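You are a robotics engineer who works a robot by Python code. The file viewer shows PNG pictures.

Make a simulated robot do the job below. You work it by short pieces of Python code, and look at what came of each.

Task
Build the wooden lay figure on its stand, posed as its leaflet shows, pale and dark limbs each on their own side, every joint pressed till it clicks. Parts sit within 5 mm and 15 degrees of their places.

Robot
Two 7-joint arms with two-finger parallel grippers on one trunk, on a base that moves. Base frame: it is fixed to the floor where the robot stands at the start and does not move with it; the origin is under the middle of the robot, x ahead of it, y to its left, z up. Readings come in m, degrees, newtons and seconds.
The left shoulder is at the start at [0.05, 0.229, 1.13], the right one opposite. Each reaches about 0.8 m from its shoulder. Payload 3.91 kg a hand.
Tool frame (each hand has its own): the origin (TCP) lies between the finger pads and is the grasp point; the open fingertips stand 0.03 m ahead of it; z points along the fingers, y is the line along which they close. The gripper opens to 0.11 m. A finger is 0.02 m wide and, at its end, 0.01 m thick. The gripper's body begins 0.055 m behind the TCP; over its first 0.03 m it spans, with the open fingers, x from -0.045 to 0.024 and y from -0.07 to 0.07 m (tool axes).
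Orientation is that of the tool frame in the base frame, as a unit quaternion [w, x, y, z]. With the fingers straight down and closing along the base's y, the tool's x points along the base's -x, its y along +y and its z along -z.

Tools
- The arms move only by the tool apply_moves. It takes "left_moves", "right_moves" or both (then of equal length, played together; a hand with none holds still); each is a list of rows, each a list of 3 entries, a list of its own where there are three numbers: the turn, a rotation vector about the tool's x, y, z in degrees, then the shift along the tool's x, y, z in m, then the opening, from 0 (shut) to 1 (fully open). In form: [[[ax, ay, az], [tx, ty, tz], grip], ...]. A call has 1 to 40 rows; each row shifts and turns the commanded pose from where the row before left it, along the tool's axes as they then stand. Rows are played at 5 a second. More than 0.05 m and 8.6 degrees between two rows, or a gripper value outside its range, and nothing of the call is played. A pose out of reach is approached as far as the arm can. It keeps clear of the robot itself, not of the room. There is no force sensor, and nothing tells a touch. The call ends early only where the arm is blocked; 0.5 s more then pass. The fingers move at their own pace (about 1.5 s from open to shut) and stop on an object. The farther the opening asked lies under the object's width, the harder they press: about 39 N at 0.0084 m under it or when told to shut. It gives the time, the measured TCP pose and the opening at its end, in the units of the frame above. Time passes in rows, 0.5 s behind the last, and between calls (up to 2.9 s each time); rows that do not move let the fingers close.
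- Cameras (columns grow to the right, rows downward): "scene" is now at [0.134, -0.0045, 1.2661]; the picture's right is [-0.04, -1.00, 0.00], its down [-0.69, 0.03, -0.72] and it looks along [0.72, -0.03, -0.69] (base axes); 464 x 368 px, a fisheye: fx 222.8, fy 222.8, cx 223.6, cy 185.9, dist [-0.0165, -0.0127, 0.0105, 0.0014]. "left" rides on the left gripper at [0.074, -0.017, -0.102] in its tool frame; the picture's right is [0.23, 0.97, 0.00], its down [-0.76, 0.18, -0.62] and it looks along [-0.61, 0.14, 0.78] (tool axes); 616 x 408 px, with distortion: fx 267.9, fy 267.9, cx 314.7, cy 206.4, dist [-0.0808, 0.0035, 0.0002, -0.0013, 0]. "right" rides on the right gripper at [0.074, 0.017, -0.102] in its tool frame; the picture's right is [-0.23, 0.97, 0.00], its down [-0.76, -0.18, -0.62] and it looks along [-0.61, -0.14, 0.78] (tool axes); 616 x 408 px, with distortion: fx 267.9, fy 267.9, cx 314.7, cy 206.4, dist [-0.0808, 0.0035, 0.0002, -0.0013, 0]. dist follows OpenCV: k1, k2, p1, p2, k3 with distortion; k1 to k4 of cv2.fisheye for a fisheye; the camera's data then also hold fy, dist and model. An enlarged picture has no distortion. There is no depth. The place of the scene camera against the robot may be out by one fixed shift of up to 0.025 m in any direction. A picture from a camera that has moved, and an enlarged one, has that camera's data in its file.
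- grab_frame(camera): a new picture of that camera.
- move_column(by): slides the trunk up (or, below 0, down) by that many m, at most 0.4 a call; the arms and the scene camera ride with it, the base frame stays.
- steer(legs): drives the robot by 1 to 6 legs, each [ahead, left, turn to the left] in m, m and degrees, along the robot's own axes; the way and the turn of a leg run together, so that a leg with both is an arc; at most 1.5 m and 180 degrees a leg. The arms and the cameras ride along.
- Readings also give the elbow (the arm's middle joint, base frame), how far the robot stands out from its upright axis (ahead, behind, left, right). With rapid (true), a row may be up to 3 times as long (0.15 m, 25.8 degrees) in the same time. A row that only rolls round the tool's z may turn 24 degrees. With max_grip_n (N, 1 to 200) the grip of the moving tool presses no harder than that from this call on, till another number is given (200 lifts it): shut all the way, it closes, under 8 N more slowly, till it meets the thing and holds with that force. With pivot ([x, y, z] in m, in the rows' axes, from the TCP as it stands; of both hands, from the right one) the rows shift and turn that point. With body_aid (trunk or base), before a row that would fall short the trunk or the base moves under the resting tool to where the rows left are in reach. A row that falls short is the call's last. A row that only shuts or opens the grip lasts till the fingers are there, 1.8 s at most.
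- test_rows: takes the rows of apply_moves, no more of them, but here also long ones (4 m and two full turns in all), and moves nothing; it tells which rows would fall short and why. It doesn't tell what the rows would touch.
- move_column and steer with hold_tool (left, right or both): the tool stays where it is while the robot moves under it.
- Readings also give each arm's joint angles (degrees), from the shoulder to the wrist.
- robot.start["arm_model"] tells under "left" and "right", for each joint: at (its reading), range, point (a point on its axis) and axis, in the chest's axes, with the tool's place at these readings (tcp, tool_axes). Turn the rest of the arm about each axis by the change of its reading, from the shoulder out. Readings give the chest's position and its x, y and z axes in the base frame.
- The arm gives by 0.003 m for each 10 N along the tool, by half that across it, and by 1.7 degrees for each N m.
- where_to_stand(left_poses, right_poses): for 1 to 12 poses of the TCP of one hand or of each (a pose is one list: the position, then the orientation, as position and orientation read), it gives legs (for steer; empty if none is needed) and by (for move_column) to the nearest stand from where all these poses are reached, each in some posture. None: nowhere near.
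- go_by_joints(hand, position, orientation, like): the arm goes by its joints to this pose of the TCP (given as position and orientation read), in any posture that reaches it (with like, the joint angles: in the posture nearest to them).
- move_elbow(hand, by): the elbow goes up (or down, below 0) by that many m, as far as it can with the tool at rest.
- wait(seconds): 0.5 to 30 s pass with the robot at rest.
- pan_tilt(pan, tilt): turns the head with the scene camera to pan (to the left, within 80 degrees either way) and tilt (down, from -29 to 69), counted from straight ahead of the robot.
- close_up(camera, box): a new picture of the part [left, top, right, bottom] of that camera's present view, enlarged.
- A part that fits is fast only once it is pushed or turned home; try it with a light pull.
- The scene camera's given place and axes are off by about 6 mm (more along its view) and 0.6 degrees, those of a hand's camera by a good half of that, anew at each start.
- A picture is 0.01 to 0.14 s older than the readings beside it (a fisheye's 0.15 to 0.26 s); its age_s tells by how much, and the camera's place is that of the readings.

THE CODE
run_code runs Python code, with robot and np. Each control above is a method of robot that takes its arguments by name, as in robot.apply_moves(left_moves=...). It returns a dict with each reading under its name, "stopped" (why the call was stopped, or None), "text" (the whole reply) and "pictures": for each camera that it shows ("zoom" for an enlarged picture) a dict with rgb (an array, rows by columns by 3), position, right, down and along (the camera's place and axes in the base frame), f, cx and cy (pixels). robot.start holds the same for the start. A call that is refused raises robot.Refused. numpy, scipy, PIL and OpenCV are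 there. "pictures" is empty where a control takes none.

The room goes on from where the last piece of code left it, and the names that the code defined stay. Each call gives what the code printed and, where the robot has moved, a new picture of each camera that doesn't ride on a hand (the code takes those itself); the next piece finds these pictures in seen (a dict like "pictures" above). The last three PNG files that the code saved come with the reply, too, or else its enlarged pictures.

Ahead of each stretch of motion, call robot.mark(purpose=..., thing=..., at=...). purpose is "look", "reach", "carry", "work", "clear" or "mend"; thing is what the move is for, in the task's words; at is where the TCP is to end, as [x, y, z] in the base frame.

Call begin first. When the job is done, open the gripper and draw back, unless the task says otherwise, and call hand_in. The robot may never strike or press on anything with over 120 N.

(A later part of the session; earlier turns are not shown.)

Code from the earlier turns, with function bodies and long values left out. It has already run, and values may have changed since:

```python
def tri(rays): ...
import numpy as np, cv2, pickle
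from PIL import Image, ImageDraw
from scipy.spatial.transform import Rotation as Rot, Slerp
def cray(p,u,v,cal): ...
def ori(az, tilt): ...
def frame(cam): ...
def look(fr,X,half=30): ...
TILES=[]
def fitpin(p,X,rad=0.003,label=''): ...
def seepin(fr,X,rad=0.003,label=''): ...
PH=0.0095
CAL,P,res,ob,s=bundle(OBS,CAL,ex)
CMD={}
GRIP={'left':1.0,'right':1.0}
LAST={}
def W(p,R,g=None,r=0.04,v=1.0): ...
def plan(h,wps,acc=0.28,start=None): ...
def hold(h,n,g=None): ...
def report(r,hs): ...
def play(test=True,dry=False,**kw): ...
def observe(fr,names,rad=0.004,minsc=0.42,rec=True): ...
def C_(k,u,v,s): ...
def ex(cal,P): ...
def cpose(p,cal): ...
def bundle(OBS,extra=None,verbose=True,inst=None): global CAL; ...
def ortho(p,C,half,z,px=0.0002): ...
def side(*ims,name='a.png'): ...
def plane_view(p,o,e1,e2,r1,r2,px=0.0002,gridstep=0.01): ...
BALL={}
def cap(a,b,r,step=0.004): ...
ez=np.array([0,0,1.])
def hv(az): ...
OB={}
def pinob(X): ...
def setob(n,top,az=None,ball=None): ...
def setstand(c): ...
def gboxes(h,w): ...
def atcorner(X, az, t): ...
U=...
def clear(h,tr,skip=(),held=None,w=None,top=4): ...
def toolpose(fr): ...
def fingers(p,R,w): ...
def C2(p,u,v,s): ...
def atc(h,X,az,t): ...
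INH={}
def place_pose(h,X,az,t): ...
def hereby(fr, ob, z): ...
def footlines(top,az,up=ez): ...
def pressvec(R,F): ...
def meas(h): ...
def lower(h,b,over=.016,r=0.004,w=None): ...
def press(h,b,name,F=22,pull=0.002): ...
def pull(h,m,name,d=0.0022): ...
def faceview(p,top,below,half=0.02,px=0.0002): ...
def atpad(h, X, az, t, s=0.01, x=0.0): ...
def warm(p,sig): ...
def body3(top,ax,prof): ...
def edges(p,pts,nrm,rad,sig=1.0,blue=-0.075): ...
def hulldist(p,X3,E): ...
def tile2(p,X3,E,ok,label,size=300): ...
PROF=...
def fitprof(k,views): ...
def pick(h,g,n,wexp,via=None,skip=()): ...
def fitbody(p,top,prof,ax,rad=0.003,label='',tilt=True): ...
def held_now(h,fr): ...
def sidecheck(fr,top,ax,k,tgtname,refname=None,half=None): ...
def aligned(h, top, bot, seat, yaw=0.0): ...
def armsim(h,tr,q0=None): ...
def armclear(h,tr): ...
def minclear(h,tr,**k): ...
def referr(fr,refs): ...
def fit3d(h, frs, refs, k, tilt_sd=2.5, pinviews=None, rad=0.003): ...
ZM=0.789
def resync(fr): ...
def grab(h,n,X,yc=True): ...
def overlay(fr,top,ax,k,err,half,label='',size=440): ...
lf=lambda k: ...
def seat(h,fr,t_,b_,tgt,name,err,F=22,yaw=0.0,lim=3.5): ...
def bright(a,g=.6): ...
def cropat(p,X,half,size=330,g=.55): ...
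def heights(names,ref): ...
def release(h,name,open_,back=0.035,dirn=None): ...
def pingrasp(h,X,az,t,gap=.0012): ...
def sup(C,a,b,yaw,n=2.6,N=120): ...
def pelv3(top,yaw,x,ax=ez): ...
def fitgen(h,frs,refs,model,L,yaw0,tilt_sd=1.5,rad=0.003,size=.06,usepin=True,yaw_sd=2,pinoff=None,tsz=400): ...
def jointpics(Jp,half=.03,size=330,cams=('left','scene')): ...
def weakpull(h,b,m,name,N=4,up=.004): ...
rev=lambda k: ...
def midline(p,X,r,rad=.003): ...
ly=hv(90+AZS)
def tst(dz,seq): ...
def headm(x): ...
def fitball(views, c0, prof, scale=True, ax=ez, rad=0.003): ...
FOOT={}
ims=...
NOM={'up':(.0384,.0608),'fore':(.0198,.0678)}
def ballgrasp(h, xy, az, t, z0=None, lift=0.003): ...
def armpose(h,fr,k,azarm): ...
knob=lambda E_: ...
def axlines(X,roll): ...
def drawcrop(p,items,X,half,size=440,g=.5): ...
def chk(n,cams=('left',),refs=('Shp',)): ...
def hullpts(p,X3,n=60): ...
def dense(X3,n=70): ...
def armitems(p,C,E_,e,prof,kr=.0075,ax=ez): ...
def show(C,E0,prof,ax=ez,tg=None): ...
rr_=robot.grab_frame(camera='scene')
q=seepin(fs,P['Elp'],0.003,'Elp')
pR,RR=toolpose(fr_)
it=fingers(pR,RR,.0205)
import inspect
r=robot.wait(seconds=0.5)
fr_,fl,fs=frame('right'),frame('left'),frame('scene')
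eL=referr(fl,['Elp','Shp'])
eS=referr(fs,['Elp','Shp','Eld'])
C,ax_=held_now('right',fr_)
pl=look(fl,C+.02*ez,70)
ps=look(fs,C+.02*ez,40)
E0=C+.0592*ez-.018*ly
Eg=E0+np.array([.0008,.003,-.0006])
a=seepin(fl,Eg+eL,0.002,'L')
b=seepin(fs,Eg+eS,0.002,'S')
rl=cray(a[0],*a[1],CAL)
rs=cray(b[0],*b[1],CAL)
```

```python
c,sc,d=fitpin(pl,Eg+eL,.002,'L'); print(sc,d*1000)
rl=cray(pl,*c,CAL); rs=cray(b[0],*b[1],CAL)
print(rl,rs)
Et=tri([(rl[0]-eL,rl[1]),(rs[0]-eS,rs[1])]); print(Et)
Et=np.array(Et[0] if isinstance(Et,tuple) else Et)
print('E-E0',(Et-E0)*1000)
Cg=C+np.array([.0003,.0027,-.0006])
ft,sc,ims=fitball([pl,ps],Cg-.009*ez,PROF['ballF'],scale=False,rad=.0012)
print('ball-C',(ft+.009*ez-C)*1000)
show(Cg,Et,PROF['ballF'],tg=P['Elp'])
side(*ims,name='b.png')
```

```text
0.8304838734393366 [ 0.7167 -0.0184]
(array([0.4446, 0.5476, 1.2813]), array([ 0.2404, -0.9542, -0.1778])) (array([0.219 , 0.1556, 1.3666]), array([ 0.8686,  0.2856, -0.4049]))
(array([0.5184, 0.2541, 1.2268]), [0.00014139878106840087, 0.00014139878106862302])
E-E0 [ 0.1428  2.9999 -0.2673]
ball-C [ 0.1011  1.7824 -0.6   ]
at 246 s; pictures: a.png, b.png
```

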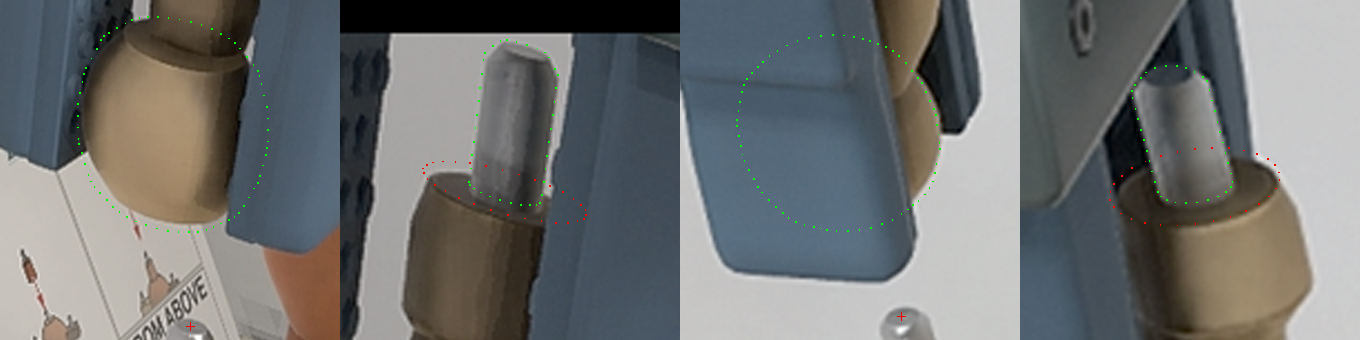

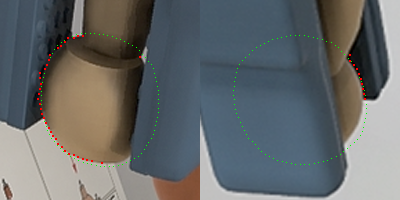

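```python
Cc=C+np.array([0.0,.0026,-.0001])
b_=Cc-.009*ez; t_=b_+.06*ez+np.array([.0001,.0003,0])
robot.mark(purpose='carry',thing='pale forearm',at=(P['Elp']-PH*ez+(toolpose(fr_)[0]-b_)).tolist())
b,m=seat('right',fr_,t_,b_,P['Elp'],'pale forearm',np.zeros(3),F=17)
side(*jointpics(P['Elp']-PH*ez,half=.022,size=420))
```

```text
resync [-0.  -2.4  2.7]
 lean 0.3 deg shift [ -4.   -2.3 -24.5]
  clear: pup-finger 4.5 @4; pup-finger2 26.0 @4; head-finger 46.3 @4
right t=247.1 pos [0.5146 0.2658 1.1653] lag mm [-0.5 -0.3 -0.7] rot [-0.25  0.    0.14] w 0.0192 q [108  -4 -93  75 -71  86  -8] chest z 1.2504
 lowered, off seat mm [-0.3  0.2  0.4]
right t=247.9 pos [0.5133 0.2669 1.1642] lag mm [-1.8  0.6  3.8] rot [-0.09 -0.17  0.21] w 0.0192 q [108  -4 -93  75 -72  86  -8] chest z 1.2505
 pressed, off seat mm [-1.3  0.8 -1.3] force ~13 N
at 248 s; pictures: scene, a.png
```

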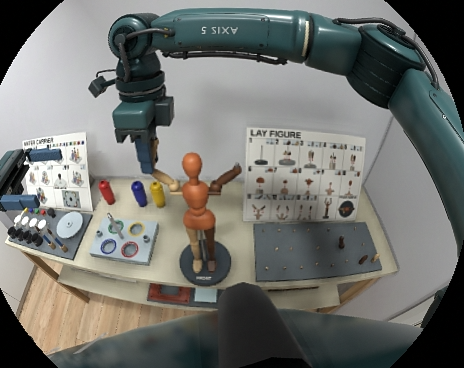

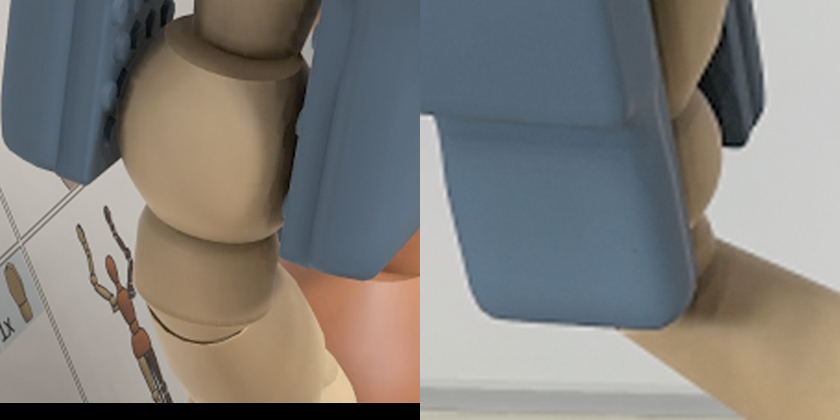

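```python
P['Wrp']=P['Elp']-.018*ly+(.0682-PH)*ez
def pinpos(n,refs,rad=.003):
    rays=[]
    for c_ in ('left','scene'):
        fr=frame(c_); e=referr(fr,refs); r=seepin(fr,P[n]+e,rad,n)
        if r and r[2]>.45:
            ro,rd=cray(r[0],*r[1],CAL); rays.append((ro-e,rd)); print('  ',c_,'err',np.round(e*1000,1),'shift',np.round(r[3]*1000,2),round(float(r[2]),2))
    if len(rays)==2:
        X,res=tri(rays); print('  ',n,np.round(X,4),'vs P',np.round((X-P[n])*1000,1),np.round(np.array(res)*1000,2)); return X
TILES.clear()
X1=pinpos('Wrp',['Shp','Eld'])
weakpull('right',b,m,'pale forearm',N=3,up=.0025)
X2=pinpos('Wrp',['Shp','Eld'])
side(*jointpics(P['Elp']-PH*ez,half=.022,size=420))
```

```text
left err [ 0.2 -0.3  1. ] shift [0.34 1.75] 0.77
   scene err [-0.   0.1 -0. ] shift [2.33 2.04] 0.53
   Wrp [0.5141 0.2495 1.2004] vs P [-0.2 -1.9 -2. ] [0.17 0.17]
right t=248.6 pos [0.5146 0.2658 1.1643] lag mm [-0.5 -0.3  0.1] rot [ 0.06 -0.5   0.28] w 0.0201 q [108  -4 -93  75 -72  86  -8] chest z 1.2503
right t=249.1 pos [0.5149 0.2656 1.1645] lag mm [-0.2 -0.5 -2.2] rot [-0.17 -0.25  0.21] w 0.0201 q [108  -4 -93  75 -72  86  -8] chest z 1.2503
   left err [0.6 0.1 0.1] shift [0.   0.21] 0.78
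   scene err [-0.2 -0.7 -0.1] shift [2.78 1.23] 0.56
   Wrp [0.5146 0.249  1.2013] vs P [ 0.3 -2.4 -1.2] [0.4 0.4]
at 249 s; pictures: scene, a.png
```

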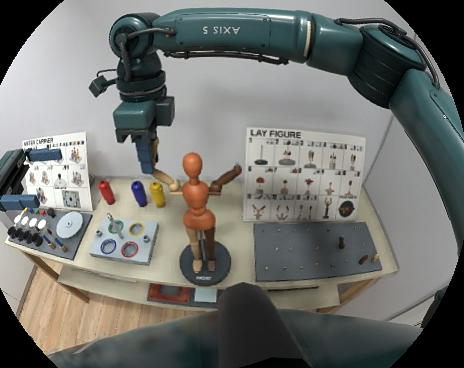

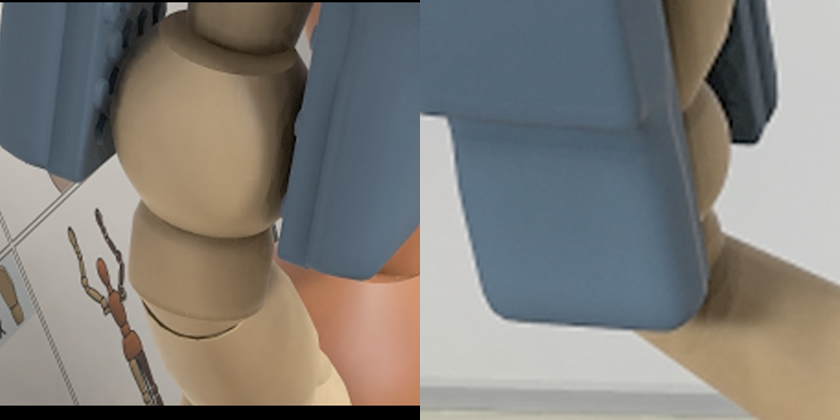

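```python
CMD['right']=(CMD['right'][0],CMD['right'][1])
release('right','pale forearm',0.29,back=0.082,dirn=[0,0,1])
TILES.clear()
X3=pinpos('Wrp',['Shp','Eld'])
side(*jointpics(P['Elp']-PH*ez,half=.022,size=340),*jointpics(P['Elp']+.02*ez,half=.06,size=340))
```

```text
right t=251.6 pos [0.5138 0.265  1.247 ] lag mm [-1.3 -1.1 -1.7] rot [-0.17 -0.25  0.21] w 0.0323 q [115  -6 -87  67 -67  95 -12] chest z 1.2505
   left err [0.7 0.  0.3] shift [-0.54  1.22] 0.56
   scene err [ 0.1 -0.   0.1] shift [-0.92  0.76] 0.75
   Wrp [0.5144 0.2525 1.2016] vs P [ 0.1  1.1 -0.9] [0.01 0.01]
at 252 s; pictures: scene, a.png
```

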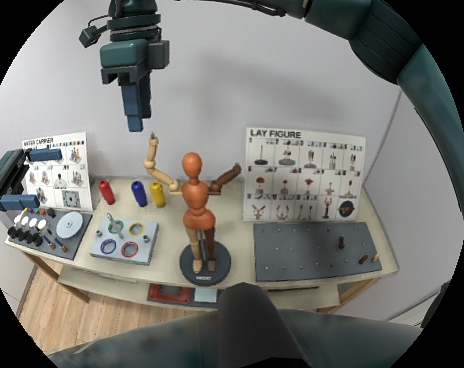

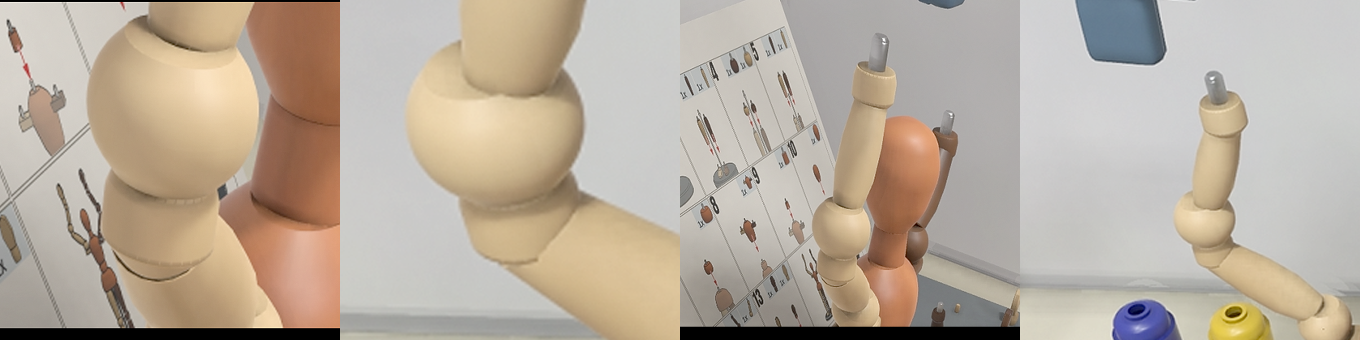

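```python
P['Wrp']=X3.copy(); INH.pop('right',None)
setob('pfore',P['Wrp'],ball=P['Elp']+(.009-PH)*ez)
fs=frame('scene'); TILES.clear()
print(FOOT['dfore'],P['dfore'],BALL, list(OB))
ps=look(fs,np.array([.52,-.225,ZM+.035]),30)
F_=np.array([*FOOT['dfore'][:2],ZM])
side(drawcrop(ps,armitems(ps,F_+.009*ez,P['dfore'],0*ez,PROF['ballF']),F_+.03*ez,.05,600,.6),cropat(look(fs,np.array([.447,-.31,ZM+.025]),30),np.array([.447,-.31,ZM+.025]),.055,600,.6))
g=ballgrasp('right',F_[:2]-[.001,.001],85,9,lift=.0025); print(g)
pre=U(g,-.04*g[1][:,2])
tr=plan('right',[W([.525,.10,1.245],ori(86,5),r=.08),W([.53,-.10,1.10],ori(85.5,7),r=.12),W(g[0]-.13*g[1][:,2]+[0,.012,0],g[1],r=.05),W(g[0]-.075*g[1][:,2]+[0,.003,0],g[1],r=.02,v=.8),W(*pre,v=.5)])
clear('right',tr); play(right=tr,dry=True)
```

```text
[ 0.521  -0.2347  0.789 ] [ 0.5215 -0.2154  0.857 ] {'dup': array([ 0.5361, -0.0599,  0.799 ]), 'pup': array([ 0.5382, -0.014 ,  0.799 ]), 'pfore': array([ 0.5267, -0.1488,  0.799 ]), 'dfore': array([ 0.5193, -0.2331,  0.799 ]), 'dhand': array([ 0.4486, -0.2863,  0.798 ]), 'phand': array([ 0.4437, -0.3384,  0.798 ]), 'head': array([ 0.5882, -0.2092,  0.814 ])} ['dfore', 'phand', 'dhand', 'rod', 'post', 'leaflet', 'dfoot', 'pfoot', 'dshin', 'pshin', 'peg_pknee', 'pknee', 'dknee', 'pthigh', 'dthigh', 'pelvis', 'waist', 'chest', 'neck', 'head', 'dup', 'pup', 'pfore']
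(array([ 0.5197, -0.2378,  0.8207]), array([[ 0.0861,  0.9962,  0.0136],
       [ 0.9839, -0.0872,  0.1558],
       [ 0.1564, -0.    , -0.9877]]))
  clear: dfore-finger 10.2 @19; pfore-finger 22.8 @1; dfore-finger2 23.6 @19; mat-finger 42.0 @19
20 rows: every row is in reach
at 252 s; pictures: scene, a.png
```

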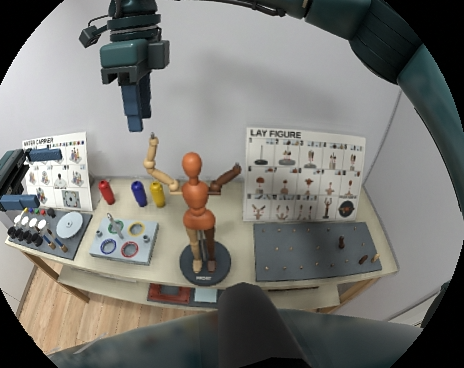

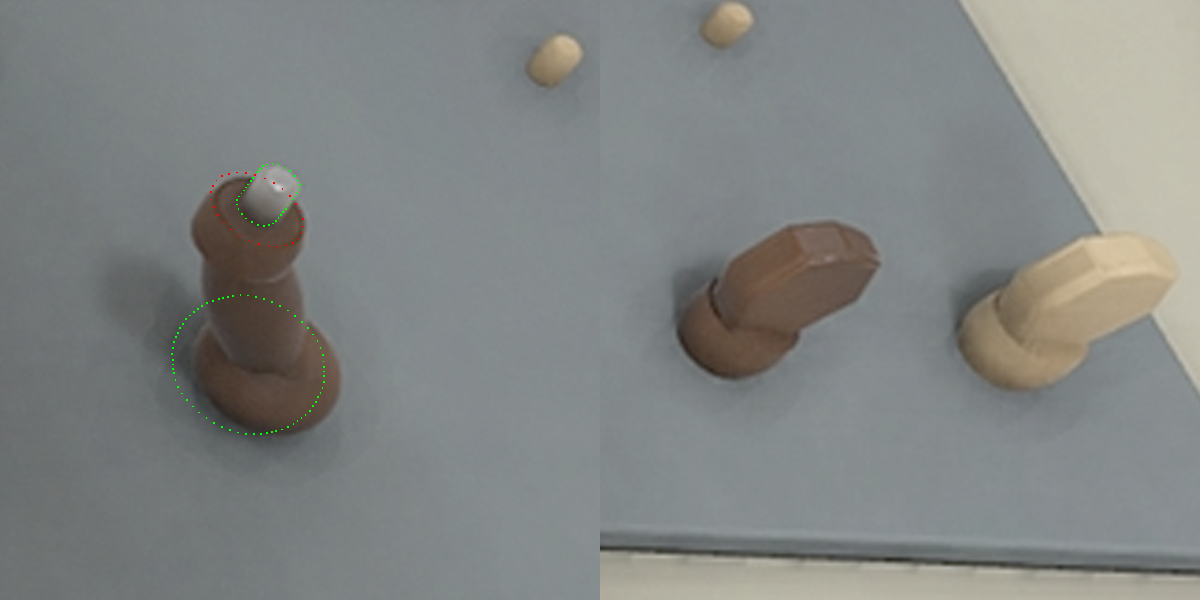

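```python
F_=np.array([.5195,-.2365,ZM])
g=ballgrasp('right',F_[:2],85,9,lift=.0025)
pre=U(g,-.04*g[1][:,2])
tr=plan('right',[W([.522,.10,1.245],ori(86,5),r=.08),W([.522,-.10,1.10],ori(85.5,7),r=.12),W(g[0]-.13*g[1][:,2]+[0,.016,0],g[1],r=.05),W(g[0]-.075*g[1][:,2]+[0,.004,0],g[1],r=.02,v=.8),W(*pre,v=.5)])
clear('right',tr); armclear('right',tr)
robot.mark(purpose='reach',thing='dark forearm',at=g[0].tolist())
play(right=tr)
fr=frame('right'); TILES.clear()
print(np.round(toolpose(fr)[0]-CMD['right'][0],4))
p=look(fr,F_+.009*ez,50)
ft,sc,ims=fitball([p],F_,PROF['ballF'],scale=True); print(ft,sc)
r=seepin(fr,P['dfore'],.005,'dfore'); print(r and (r[2],r[3]*1000,hereby(fr,r,ZM+.0675)))
side(ims[0].resize((500,500)),Image.fromarray(fr['rgb']))
```

```text
clear: dfore-finger 10.3 @19; pfore-finger 23.0 @1; dfore-finger2 24.2 @19; mat-finger 42.0 @19
  arm clear: dfore 148 mm @19 end q [  74   67 -106   87  -86   55  -67] elbow [ 0.274 -0.357  1.206]
right t=256.1 pos [ 0.5215 -0.2469  0.8644] lag mm [ 2.8 -2.1  4.2] rot [-0.24 -0.25  0.02] w 0.0323 q [  73   66 -105   87  -86   55  -68] chest z 1.2529
[ 0.0007 -0.0022  0.0032]
[ 0.5184 -0.2356  0.789 ] 0.9907515933478679
(np.float64(0.6554507114721867), array([-1.6304, -0.9176]), array([ 0.5201, -0.2142,  0.8565]))
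at 256 s; pictures: scene, a.png
```

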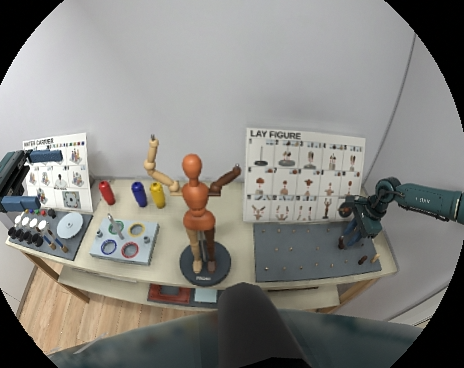

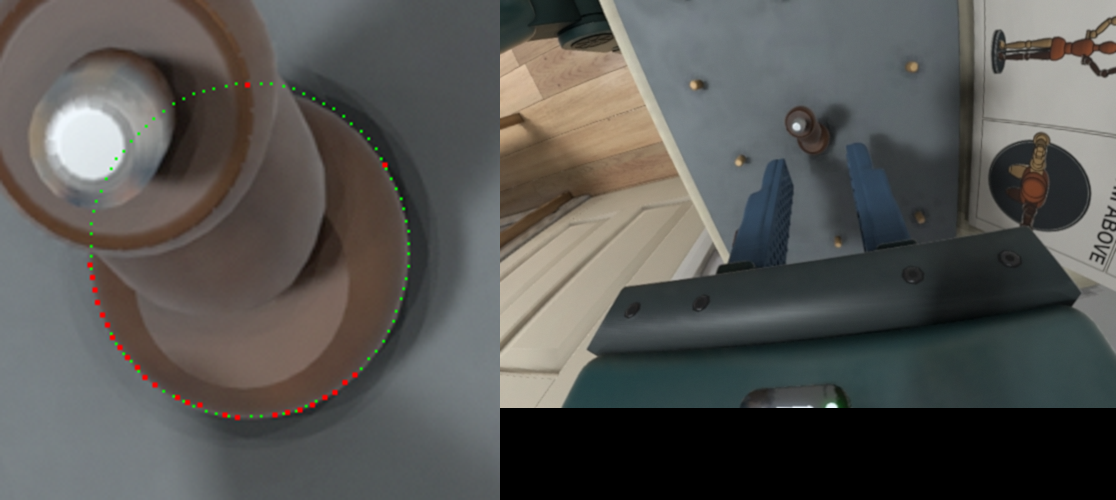

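```python
resync(fr)
Cb=ft+.009*ez; Et=hereby(fr,r,ZM+.0662); d=Et-Cb; hd=np.degrees(np.arctan2(d[1],d[0])); sag=np.degrees(np.arctan2(np.hypot(*d[:2]),d[2])-np.arctan2(.017,.0583)); print(hd,sag)
setob('dfore',Et,ball=Cb)
g=ballgrasp('right',ft[:2],85,8,lift=.0025)
robot.mark(purpose='reach',thing='dark forearm',at=g[0].tolist())
pick('right',g,'dfore',.0215,via=U(g,-.018*g[1][:,2]))
grab('right','dfore',Cb)
# the forearm's own axis, as it leaned on the peg
Rs_=Rot.from_rotvec(np.radians(sag)*np.cross(ez,hv(hd))).as_matrix()
INH['right']['R']=Rs_.T@INH['right']['R']
print(held_now('right',frame('right')))
fr=frame('right'); side(cropat(look(fr,Cb,60),Cb,.03,500,.7))
```

```text
resync right [ 0.7 -2.2  3.7]
85.80315341047209 4.076958434877351
  clear: mat-finger 2.5 @3; dhand-body 28.7 @3; mat-finger2 32.2 @3; dhand-finger2 45.2 @3
right t=257.9 pos [ 0.5193 -0.2368  0.8188] lag mm [ 1.2  0.6 -1.8] rot [-0.04  0.02  0.04] w 0.0192 q [  68   62 -106   82  -88   50  -66] chest z 1.2529
 in hand [-1.2  0.1 22. ]
(array([ 0.5191, -0.2355,  0.7983]), array([0.0058, 0.072 , 0.9974]))
at 258 s; pictures: scene, a.png
```

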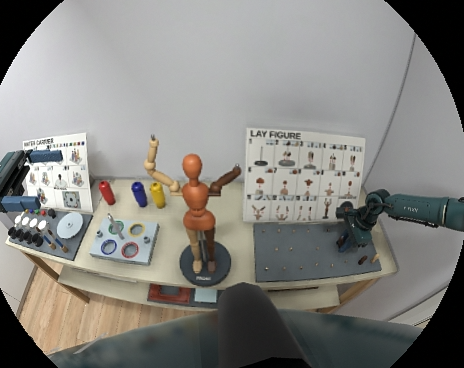

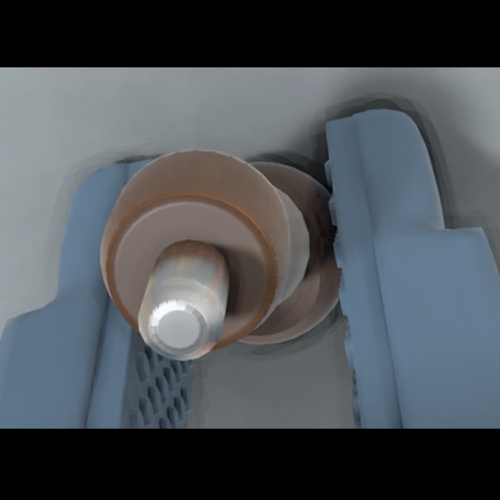

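```python
h='right'; p0,R0=CMD[h]
Rt=Rot.from_euler('z',86.7-hd,degrees=True).as_matrix()@INH[h]['R']
print('az',np.degrees(np.arctan2(Rt[1,0],Rt[0,0])),'tilt',np.degrees(np.arccos(-Rt[2,2])))
Ct=P['Eld']+(.009-PH+.0225)*ez
tg=(Ct-Rt@INH[h]['v'],Rt); print(tg[0])
tr=plan(h,[W(p0+[0,0,.035],R0,r=.015,v=.5),W([.515,-.12,1.06],ori(85.5,10),r=.15),W(tg[0]+[0,-.055,.022],Rt,r=.04),W(tg[0]+[0,-.004,.008],Rt,r=.008,v=.5),W(*tg,v=.4)])
clear(h,tr,held=INH[h]['held'],w=.0192,top=6); armclear(h,tr)
play(right=tr+plan(h,[W(*U(tg,-.028*ez))],start=tg),dry=True)
```

```text
az 85.88666212597084 tilt 12.076692221339663
[0.5056 0.1163 1.1873]
  clear: mat-finger 8.6 @0; dup-held 11.1 @17; dup-finger 17.7 @17; dhand-body 34.8 @0; mat-finger2 38.3 @0; dup-finger2 46.2 @17
  arm clear: dhand 136 mm @0 end q [106  28 -88 103 -71  85 -10] elbow [ 0.4129 -0.2075  1.3336]
21 rows: every row is in reach
at 258 s; pictures: scene
```

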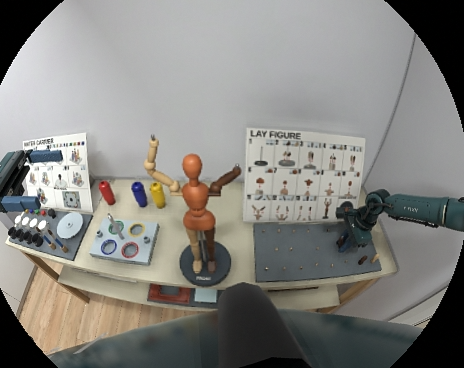

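```python
robot.mark(purpose='carry',thing='dark forearm',at=(tg[0]-.0225*ez).tolist())
play(right=tr+[tr[-1]],test=False)
fr_,fl,fs=frame('right'),frame('left'),frame('scene')
print(np.round(toolpose(fr_)[0],4),np.round(CMD['right'][0],4),LAST['right_position'])
TILES.clear()
eL=referr(fl,['Eld','Wrp']); eS=referr(fs,['Eld','Wrp']); eR=referr(fr_,['Eld']); print(eL*1000,eS*1000,eR*1000)
C,ax_=held_now('right',fr_); print('C',C,(C-P['Eld'])*1000,ax_)
pl=look(fl,C+.02*ez,55); ps=look(fs,C+.02*ez,40)
E0=C+.0583*ez+.017*ly
show(C,E0,PROF['ballF'],tg=P['Eld'])
side(Image.fromarray(fr_['rgb']),Image.fromarray(fl['rgb']),name='b.png')
```

```text
right t=261.9 pos [0.5036 0.1162 1.1861] lag mm [-2.  -0.1 -1.2] rot [-0.13 -0.04  0.11] w 0.0192 q [107  28 -89 103 -71  84 -10] chest z 1.2522
[0.5038 0.1174 1.1872] [0.5056 0.1163 1.1873] [0.5036, 0.1162, 1.1861]
[0.6979 0.0498 0.2837] [-0.5579 -0.2134 -0.7612] [0. 0. 0.]
C [0.5041 0.1208 1.1654] [-1.8233  1.0647 21.8459] [0.0025 0.0008 1.    ]
at 262 s; pictures: scene, a.png, b.png
```

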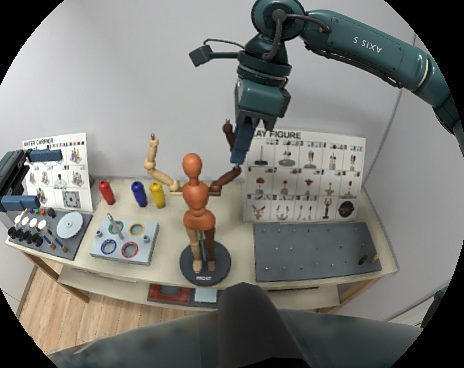

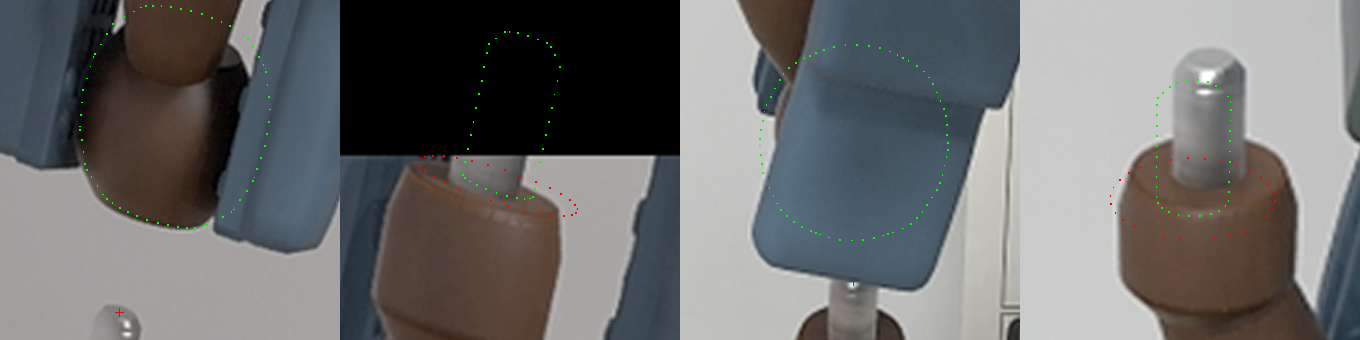

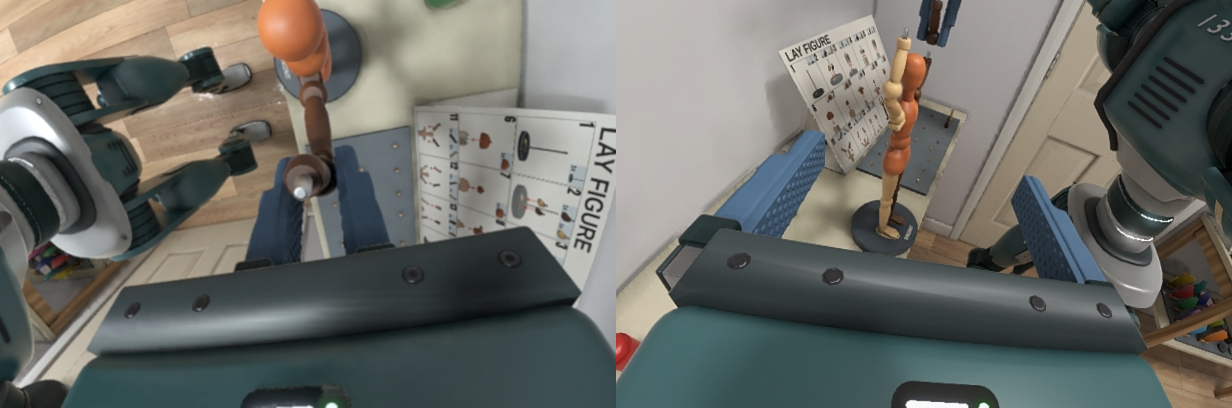

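```python
TILES.clear()
for f_,n in ((fl,'Eld'),(fl,'Wrp'),(fs,'Wrp'),(fs,'Shp'),(fs,'Shd'),(fs,'Eld')):
    r_=seepin(f_,P[n],.003,n); print(f_['cam'],n,r_ and (round(float(r_[2]),2),np.round(referr(f_,[n])*1000,1)))
eL=referr(fl,['Eld']); eS=referr(fs,['Wrp'])
bq=seepin(fs,E0+np.array([.001,-.001,.001]),0.003,'S'); rs=cray(bq[0],*bq[1],CAL)
for dx in (0,.0006,.0012):
    t_=(E0[0]+dx+eS[0]-rs[0][0])/rs[1][0]; print(dx,(rs[0]+t_*rs[1]-eS-E0)*1000)
rr=seepin(fr_,E0,0.004,'R'); print(rr and (rr[2],(hereby(fr_,rr,E0[2]+.001)-E0)*1000))
Cg=C+np.array([0,-.0016,.0003])
t_=(E0[0]+.0008+eS[0]-rs[0][0])/rs[1][0]; Et=rs[0]+t_*rs[1]-eS
show(Cg,Et,PROF['ballF'],tg=P['Eld'])
```

```text
left Eld (0.61, array([0.7, 0. , 0.3]))
left Wrp (0.64, array([0.7, 0.1, 0.3]))
scene Wrp (0.74, array([ 0.1, -0.3,  0. ]))
scene Shp (0.38, array([0., 0., 0.]))
scene Shd (0.3, array([0., 0., 0.]))
scene Eld (0.59, array([-1.2, -0.1, -1.5]))
0 [ 0.     -1.2311  1.6521]
0.0006 [ 0.6    -1.2715  1.3525]
0.0012 [ 1.2    -1.312   1.0529]
(np.float64(0.7414059849103175), array([ 0.5793, -0.5509,  1.    ]))
at 262 s; pictures: a.png
```

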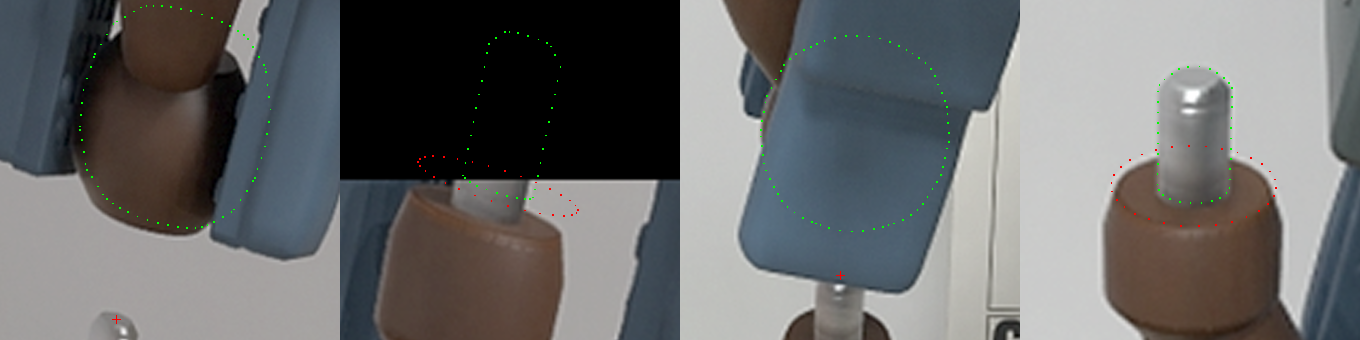

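```python
Cc=C+np.array([0.0007,-.0015,.0003])
b_=Cc-.009*ez; t_=b_+.06*ez+np.array([.0007,.0002,0])
b,m=seat('right',fr_,t_,b_,P['Eld'],'dark forearm',np.zeros(3),F=17)
P['Wrd']=P['Eld']+.017*ly+(.0674-PH)*ez
TILES.clear(); X1=pinpos('Wrd',['Wrp'])
side(*jointpics(P['Eld']-PH*ez,half=.022,size=420))
```

```text
resync [-1.8  1.1 -0.7]
 lean 0.7 deg shift [  1.1   0.4 -22.6]
  clear: dup-finger 2.7 @4; dup-finger2 24.1 @4; head-finger 43.7 @4
right t=263.2 pos [0.5056 0.1165 1.1641] lag mm [ 1.  -1.2 -0.4] rot [ 0.18 -0.01  0.11] w 0.0192 q [106  28 -91 104 -73  80 -10] chest z 1.2529
 lowered, off seat mm [ 1.2 -1.4  0.1]
right t=264.0 pos [0.507  0.1163 1.1629] lag mm [ 2.3 -1.9  3.9] rot [ 0.18 -0.18  0.1 ] w 0.0192 q [106  28 -91 104 -74  80 -10] chest z 1.2523
 pressed, off seat mm [ 2.3 -1.5 -0.2] force ~16 N
   left err [ 0.2 -0.3  1.3] shift [-0.6   0.36] 0.88
   scene err [ 0.4 -0.9  0.2] shift [0.07 0.16] 0.71
   Wrd [0.5075 0.1366 1.201 ] vs P [ 0.5 -0.1 -0.5] [0.01 0.01]
at 264 s; pictures: scene, a.png
```

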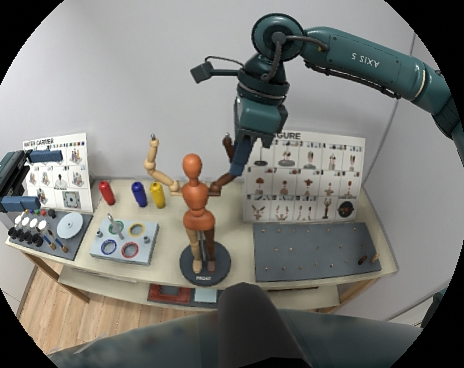

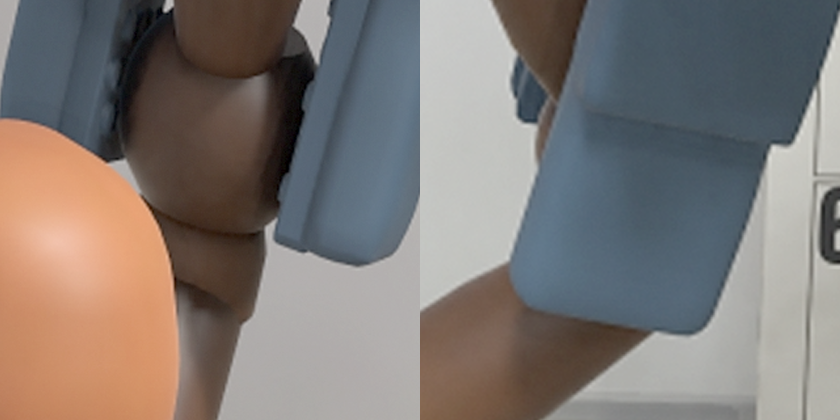

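```python
weakpull('right',b,m,'dark forearm',N=3,up=.0025)
TILES.clear(); X2=pinpos('Wrd',['Wrp'])
side(*jointpics(P['Eld']-PH*ez,half=.022,size=420))
```

```text
right t=265.2 pos [0.5058 0.1168 1.162 ] lag mm [ 1.2 -0.9 -1.8] rot [ 0.1  -0.09  0.1 ] w 0.0199 q [106  28 -91 104 -74  80 -10] chest z 1.2536
right t=265.7 pos [0.5063 0.1184 1.1626] lag mm [ 1.7  0.7 -3.7] rot [ 0.1  -0.09  0.1 ] w 0.0203 q [106  28 -91 104 -73  80 -10] chest z 1.2536
   left err [0.5 0.  0.3] shift [-0.6  -1.45] 0.88
   scene err [0.  0.3 0.2] shift [-0.49 -1.  ] 0.72
   Wrd [0.5076 0.1371 1.2024] vs P [0.7 0.4 0.9] [0.16 0.16]
at 266 s; pictures: scene, a.png
```

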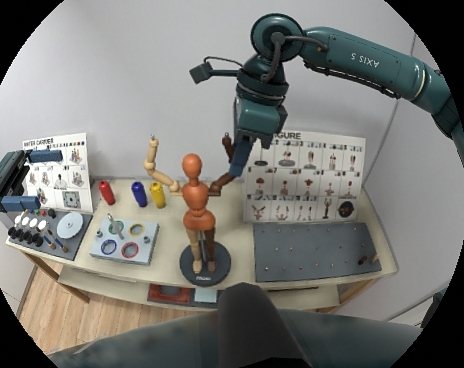

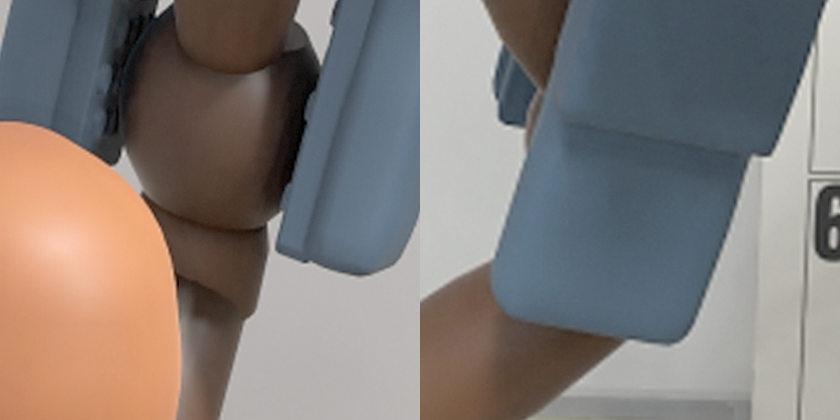

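```python
z1=robot.close_up(camera='scene',box=[240,190,305,232])['pictures']['zoom']['rgb']
z2=robot.close_up(camera='scene',box=[295,188,365,232])['pictures']['zoom']['rgb']
z3=robot.close_up(camera='scene',box=[350,245,386,273])['pictures']['zoom']['rgb']
Image.fromarray(z1).resize((z1.shape[1]*2,z1.shape[0]*2),Image.LANCZOS).save('a.png')
Image.fromarray(z2).resize((z2.shape[1]*2,z2.shape[0]*2),Image.LANCZOS).save('b.png')
Image.fromarray(z3).resize((z3.shape[1]*2,z3.shape[0]*2),Image.LANCZOS).save('c.png')
```

```text
at 266 s; pictures: a.png, b.png, c.png
```

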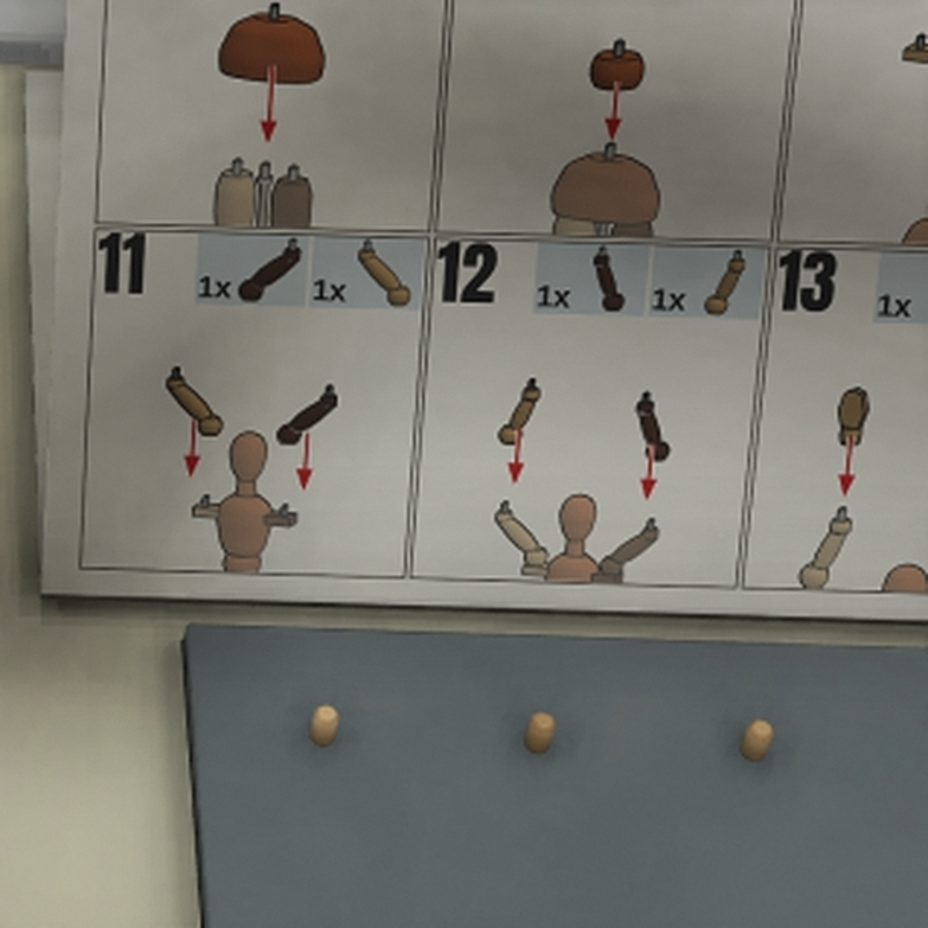

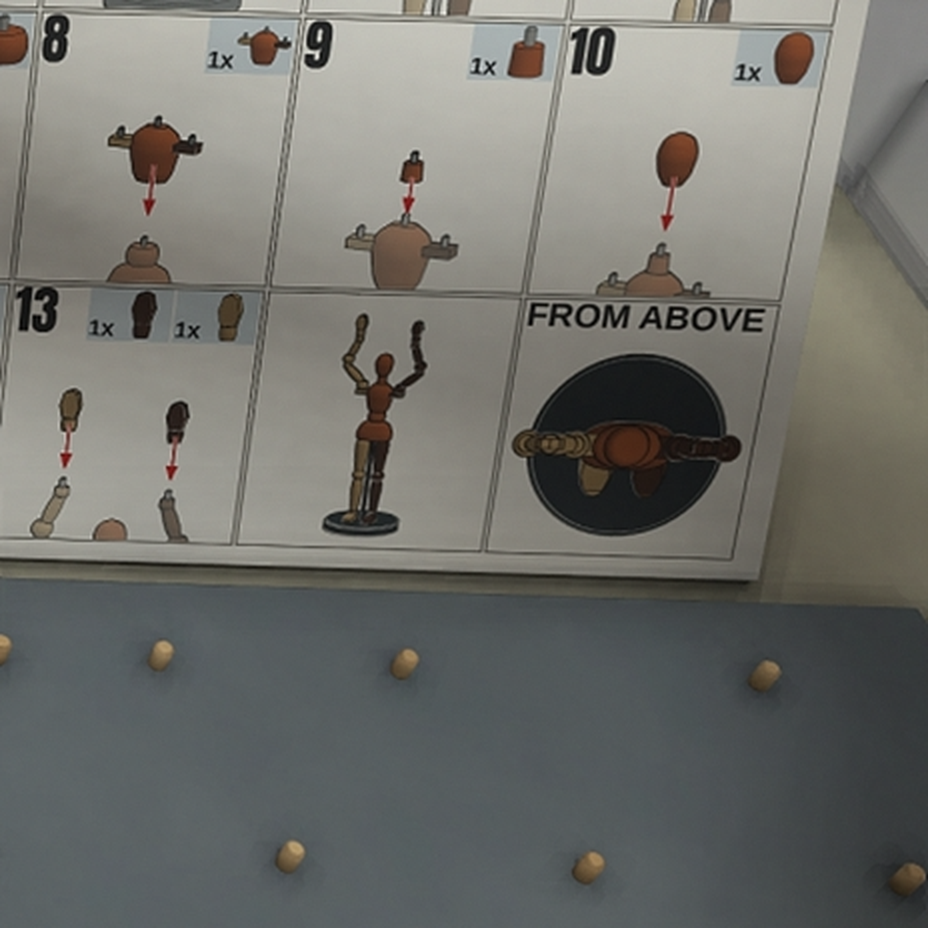

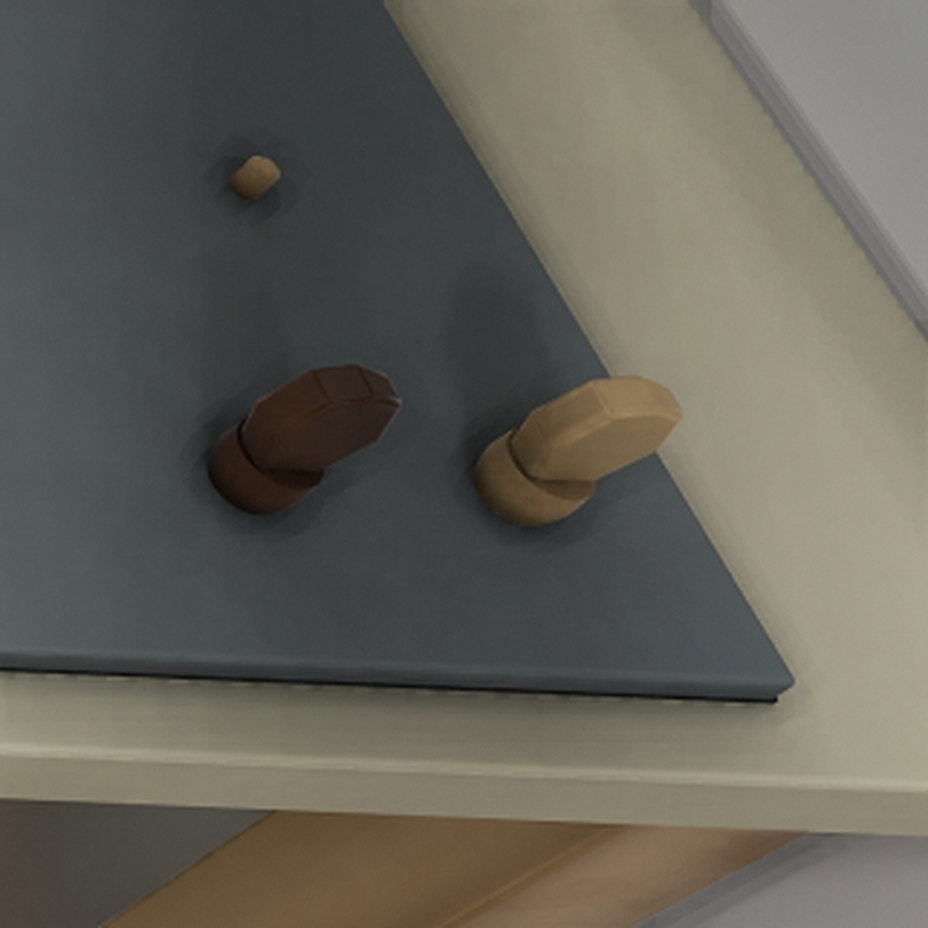

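```python
P['Wrd']=np.array([.5074,.1369,1.2016]); setob('dfore',P['Wrd'],ball=P['Eld']+(.009-PH)*ez)
PROF['wrist']=[(0,.0062),(.002,.008),(.006,.0093),(.0095,.0093),(.013,.0085)]
def paddle(foot,az,H=.047,th=.009,wd=.021):
    u=hv(az); n=hv(az-90); o=[(.013,.0065),(.024,wd/2),(H-.011,wd/2),(H-.002,.0055),(H,.003)]
    return np.array([foot+z*ez+s*w*u+k*th/2*n for z,w in o for s in(1,-1) for k in(1,-1)])
fs=frame('scene'); ims=[]; HF={}
for n in ('phand','dhand'):
    c0=np.array([*BALL[n][:2],ZM]); ps=look(fs,c0+.024*ez,16)
    ft,sc,im=fitball([ps],c0,PROF['wrist'],scale=True,rad=.004); HF[n]=ft; print(n,ft,sc)
    ims.append(drawcrop(ps,[(dense(hullpts(ps,body3(ft+.013*ez,ez,np.array(PROF['wrist'])*[1,sc]))),'lime'),(dense(hullpts(ps,paddle(ft,85.2))),'red')],ft+.024*ez,.032,560,.6))
side(*ims)
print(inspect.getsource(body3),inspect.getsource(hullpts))
```

```text
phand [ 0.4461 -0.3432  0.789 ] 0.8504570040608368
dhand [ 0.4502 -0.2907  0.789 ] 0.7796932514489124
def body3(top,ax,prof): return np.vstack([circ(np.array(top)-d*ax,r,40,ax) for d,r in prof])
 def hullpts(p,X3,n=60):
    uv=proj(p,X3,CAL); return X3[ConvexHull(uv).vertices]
at 266 s; pictures: a.png
```

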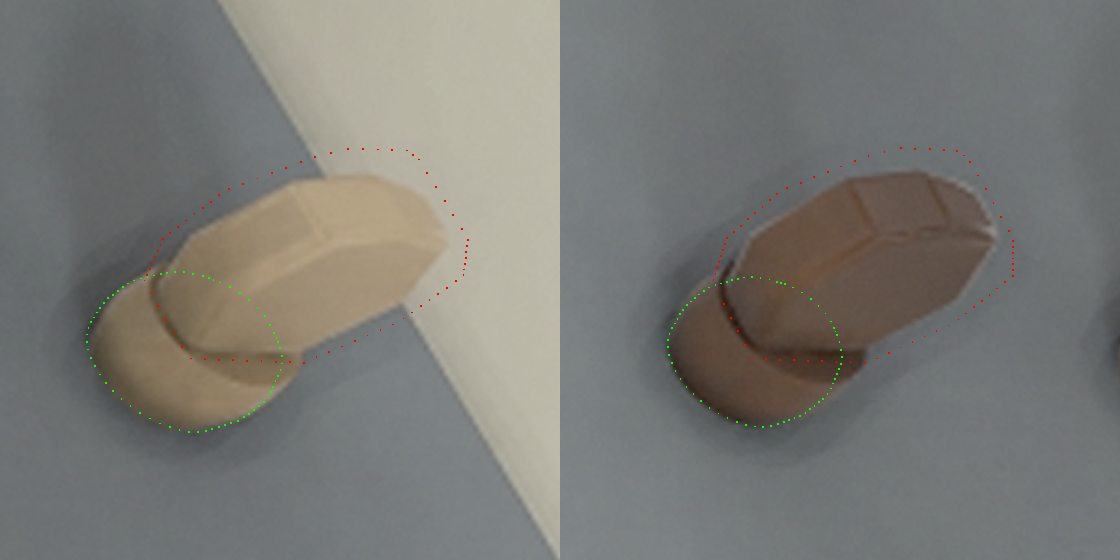

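```python
h='right'
HF['phand']=np.array([.4468,-.3432,ZM]); HF['dhand']=np.array([.4512,-.291,ZM])
for n in HF: setob(n,HF[n]+.045*ez,ball=HF[n]+.008*ez)
def handgrasp(ft,az=85.2,t=8): return atpad(h,ft+.027*ez,az,t,s=.010)
g=handgrasp(HF['phand']); gd=handgrasp(HF['dhand'])
puts=[handgrasp(P[n]-PH*ez,86.7) for n in('Wrp','Wrd')]
L=[np.r_[q[0],Rot.from_matrix(q[1]).as_quat()[[3,0,1,2]]].tolist() for q in [g,gd]+puts+[U(q,.06*ez) for q in puts]]
print(robot.where_to_stand(right_poses=L)['text'])
m_,R_=CMD[h]
pre=U(g,-.038*g[1][:,2])
wps=[W(m_+[-.002,-.04,.012],R_,r=.03,v=.6),W([.47,-.22,1.07],ori(85.6,9),r=.15),W(g[0]-.10*g[1][:,2]+[0,.008,0],g[1],r=.04),W(*pre,v=.5)]
GRIP0=GRIP[h]; GRIP[h]=.29; tr=plan(h,wps); GRIP[h]=GRIP0
clear(h,tr,top=6); armclear(h,tr)
play(right=tr+plan(h,[W(*g),W(*U(g,.04*ez)),W([.48,-.12,1.15],ori(86,8)),W([.505,.10,1.29],ori(86.7,8)),W(*U(puts[0],.035*ez)),W(*U(puts[0],-.006*ez))],start=pre),dry=True)
```

```text
legs: [[0.0, 0.0, 15.0]]
by: 0.0
  clear: dfore-finger 4.3 @0; dfore-finger2 9.0 @0; dup-finger 10.7 @0; phand-finger 15.3 @18; dfore-slide 28.0 @0; dfore-body 28.2 @0
  arm clear: dfore 113 mm @0 end q [  79   82 -114   88  -81   53  -84] elbow [ 0.1988 -0.3855  1.2336]
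42 rows: every row is in reach
at 266 s; pictures: scene
```

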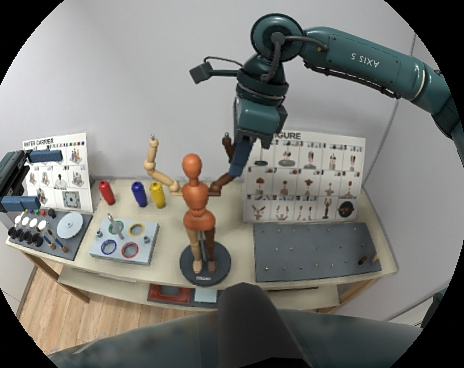

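```python
dn=np.array([-.06,-.95,.3]); dn/=np.linalg.norm(dn)
release('right','dark forearm',0.29,back=0.042,dirn=dn)
TILES.clear(); X3=pinpos('Wrd',['Wrp'])
j=jointpics(P['Eld']-PH*ez,half=.022,size=400)
side(*j)
if X3 is not None and X3[2]<1.2023:
    P['Wrd']=X3.copy(); setob('dfore',X3,ball=P['Eld']+(.009-PH)*ez)
    tr=plan(h,wps[1:]); clear(h,tr)
    robot.mark(purpose='reach',thing='pale hand',at=g[0].tolist())
    play(right=tr)
    fr=frame('right'); print(np.round(toolpose(fr)[0]-CMD['right'][0],4))
    p=look(fr,HF['phand']+.02*ez,70)
    side(cropat(p,HF['phand']+.02*ez,.03,600,.7),Image.fromarray(fr['rgb']),name='b.png')
```

```text
right t=267.7 pos [0.504  0.0782 1.1777] lag mm [ 1.9  0.5 -1.2] rot [ 0.09 -0.27  0.25] w 0.0324 q [107  35 -90 107 -72  83 -13] chest z 1.2537
   left err [-0.1 -0.2  0.6] shift [ 0.1  -0.22] 0.88
   scene err [0. 0. 0.] shift [0.09 0.01] 0.68
   Wrd [0.5073 0.1368 1.2017] vs P [-0.1 -0.1  0.1] [0.07 0.07]
  clear: phand-finger 15.3 @17; dfore-finger 25.6 @0; dup-finger 33.4 @0; phand-finger2 42.1 @17
right t=271.7 pos [ 0.4515 -0.3515  0.8706] lag mm [ 5.5 -0.5 -0.9] rot [ 0.02 -0.25  0.23] w 0.0324 q [  72   81 -107   86  -81   54  -85] chest z 1.2545
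[ 0.0052 -0.0008 -0.001 ]
at 272 s; pictures: scene, a.png, b.png
```

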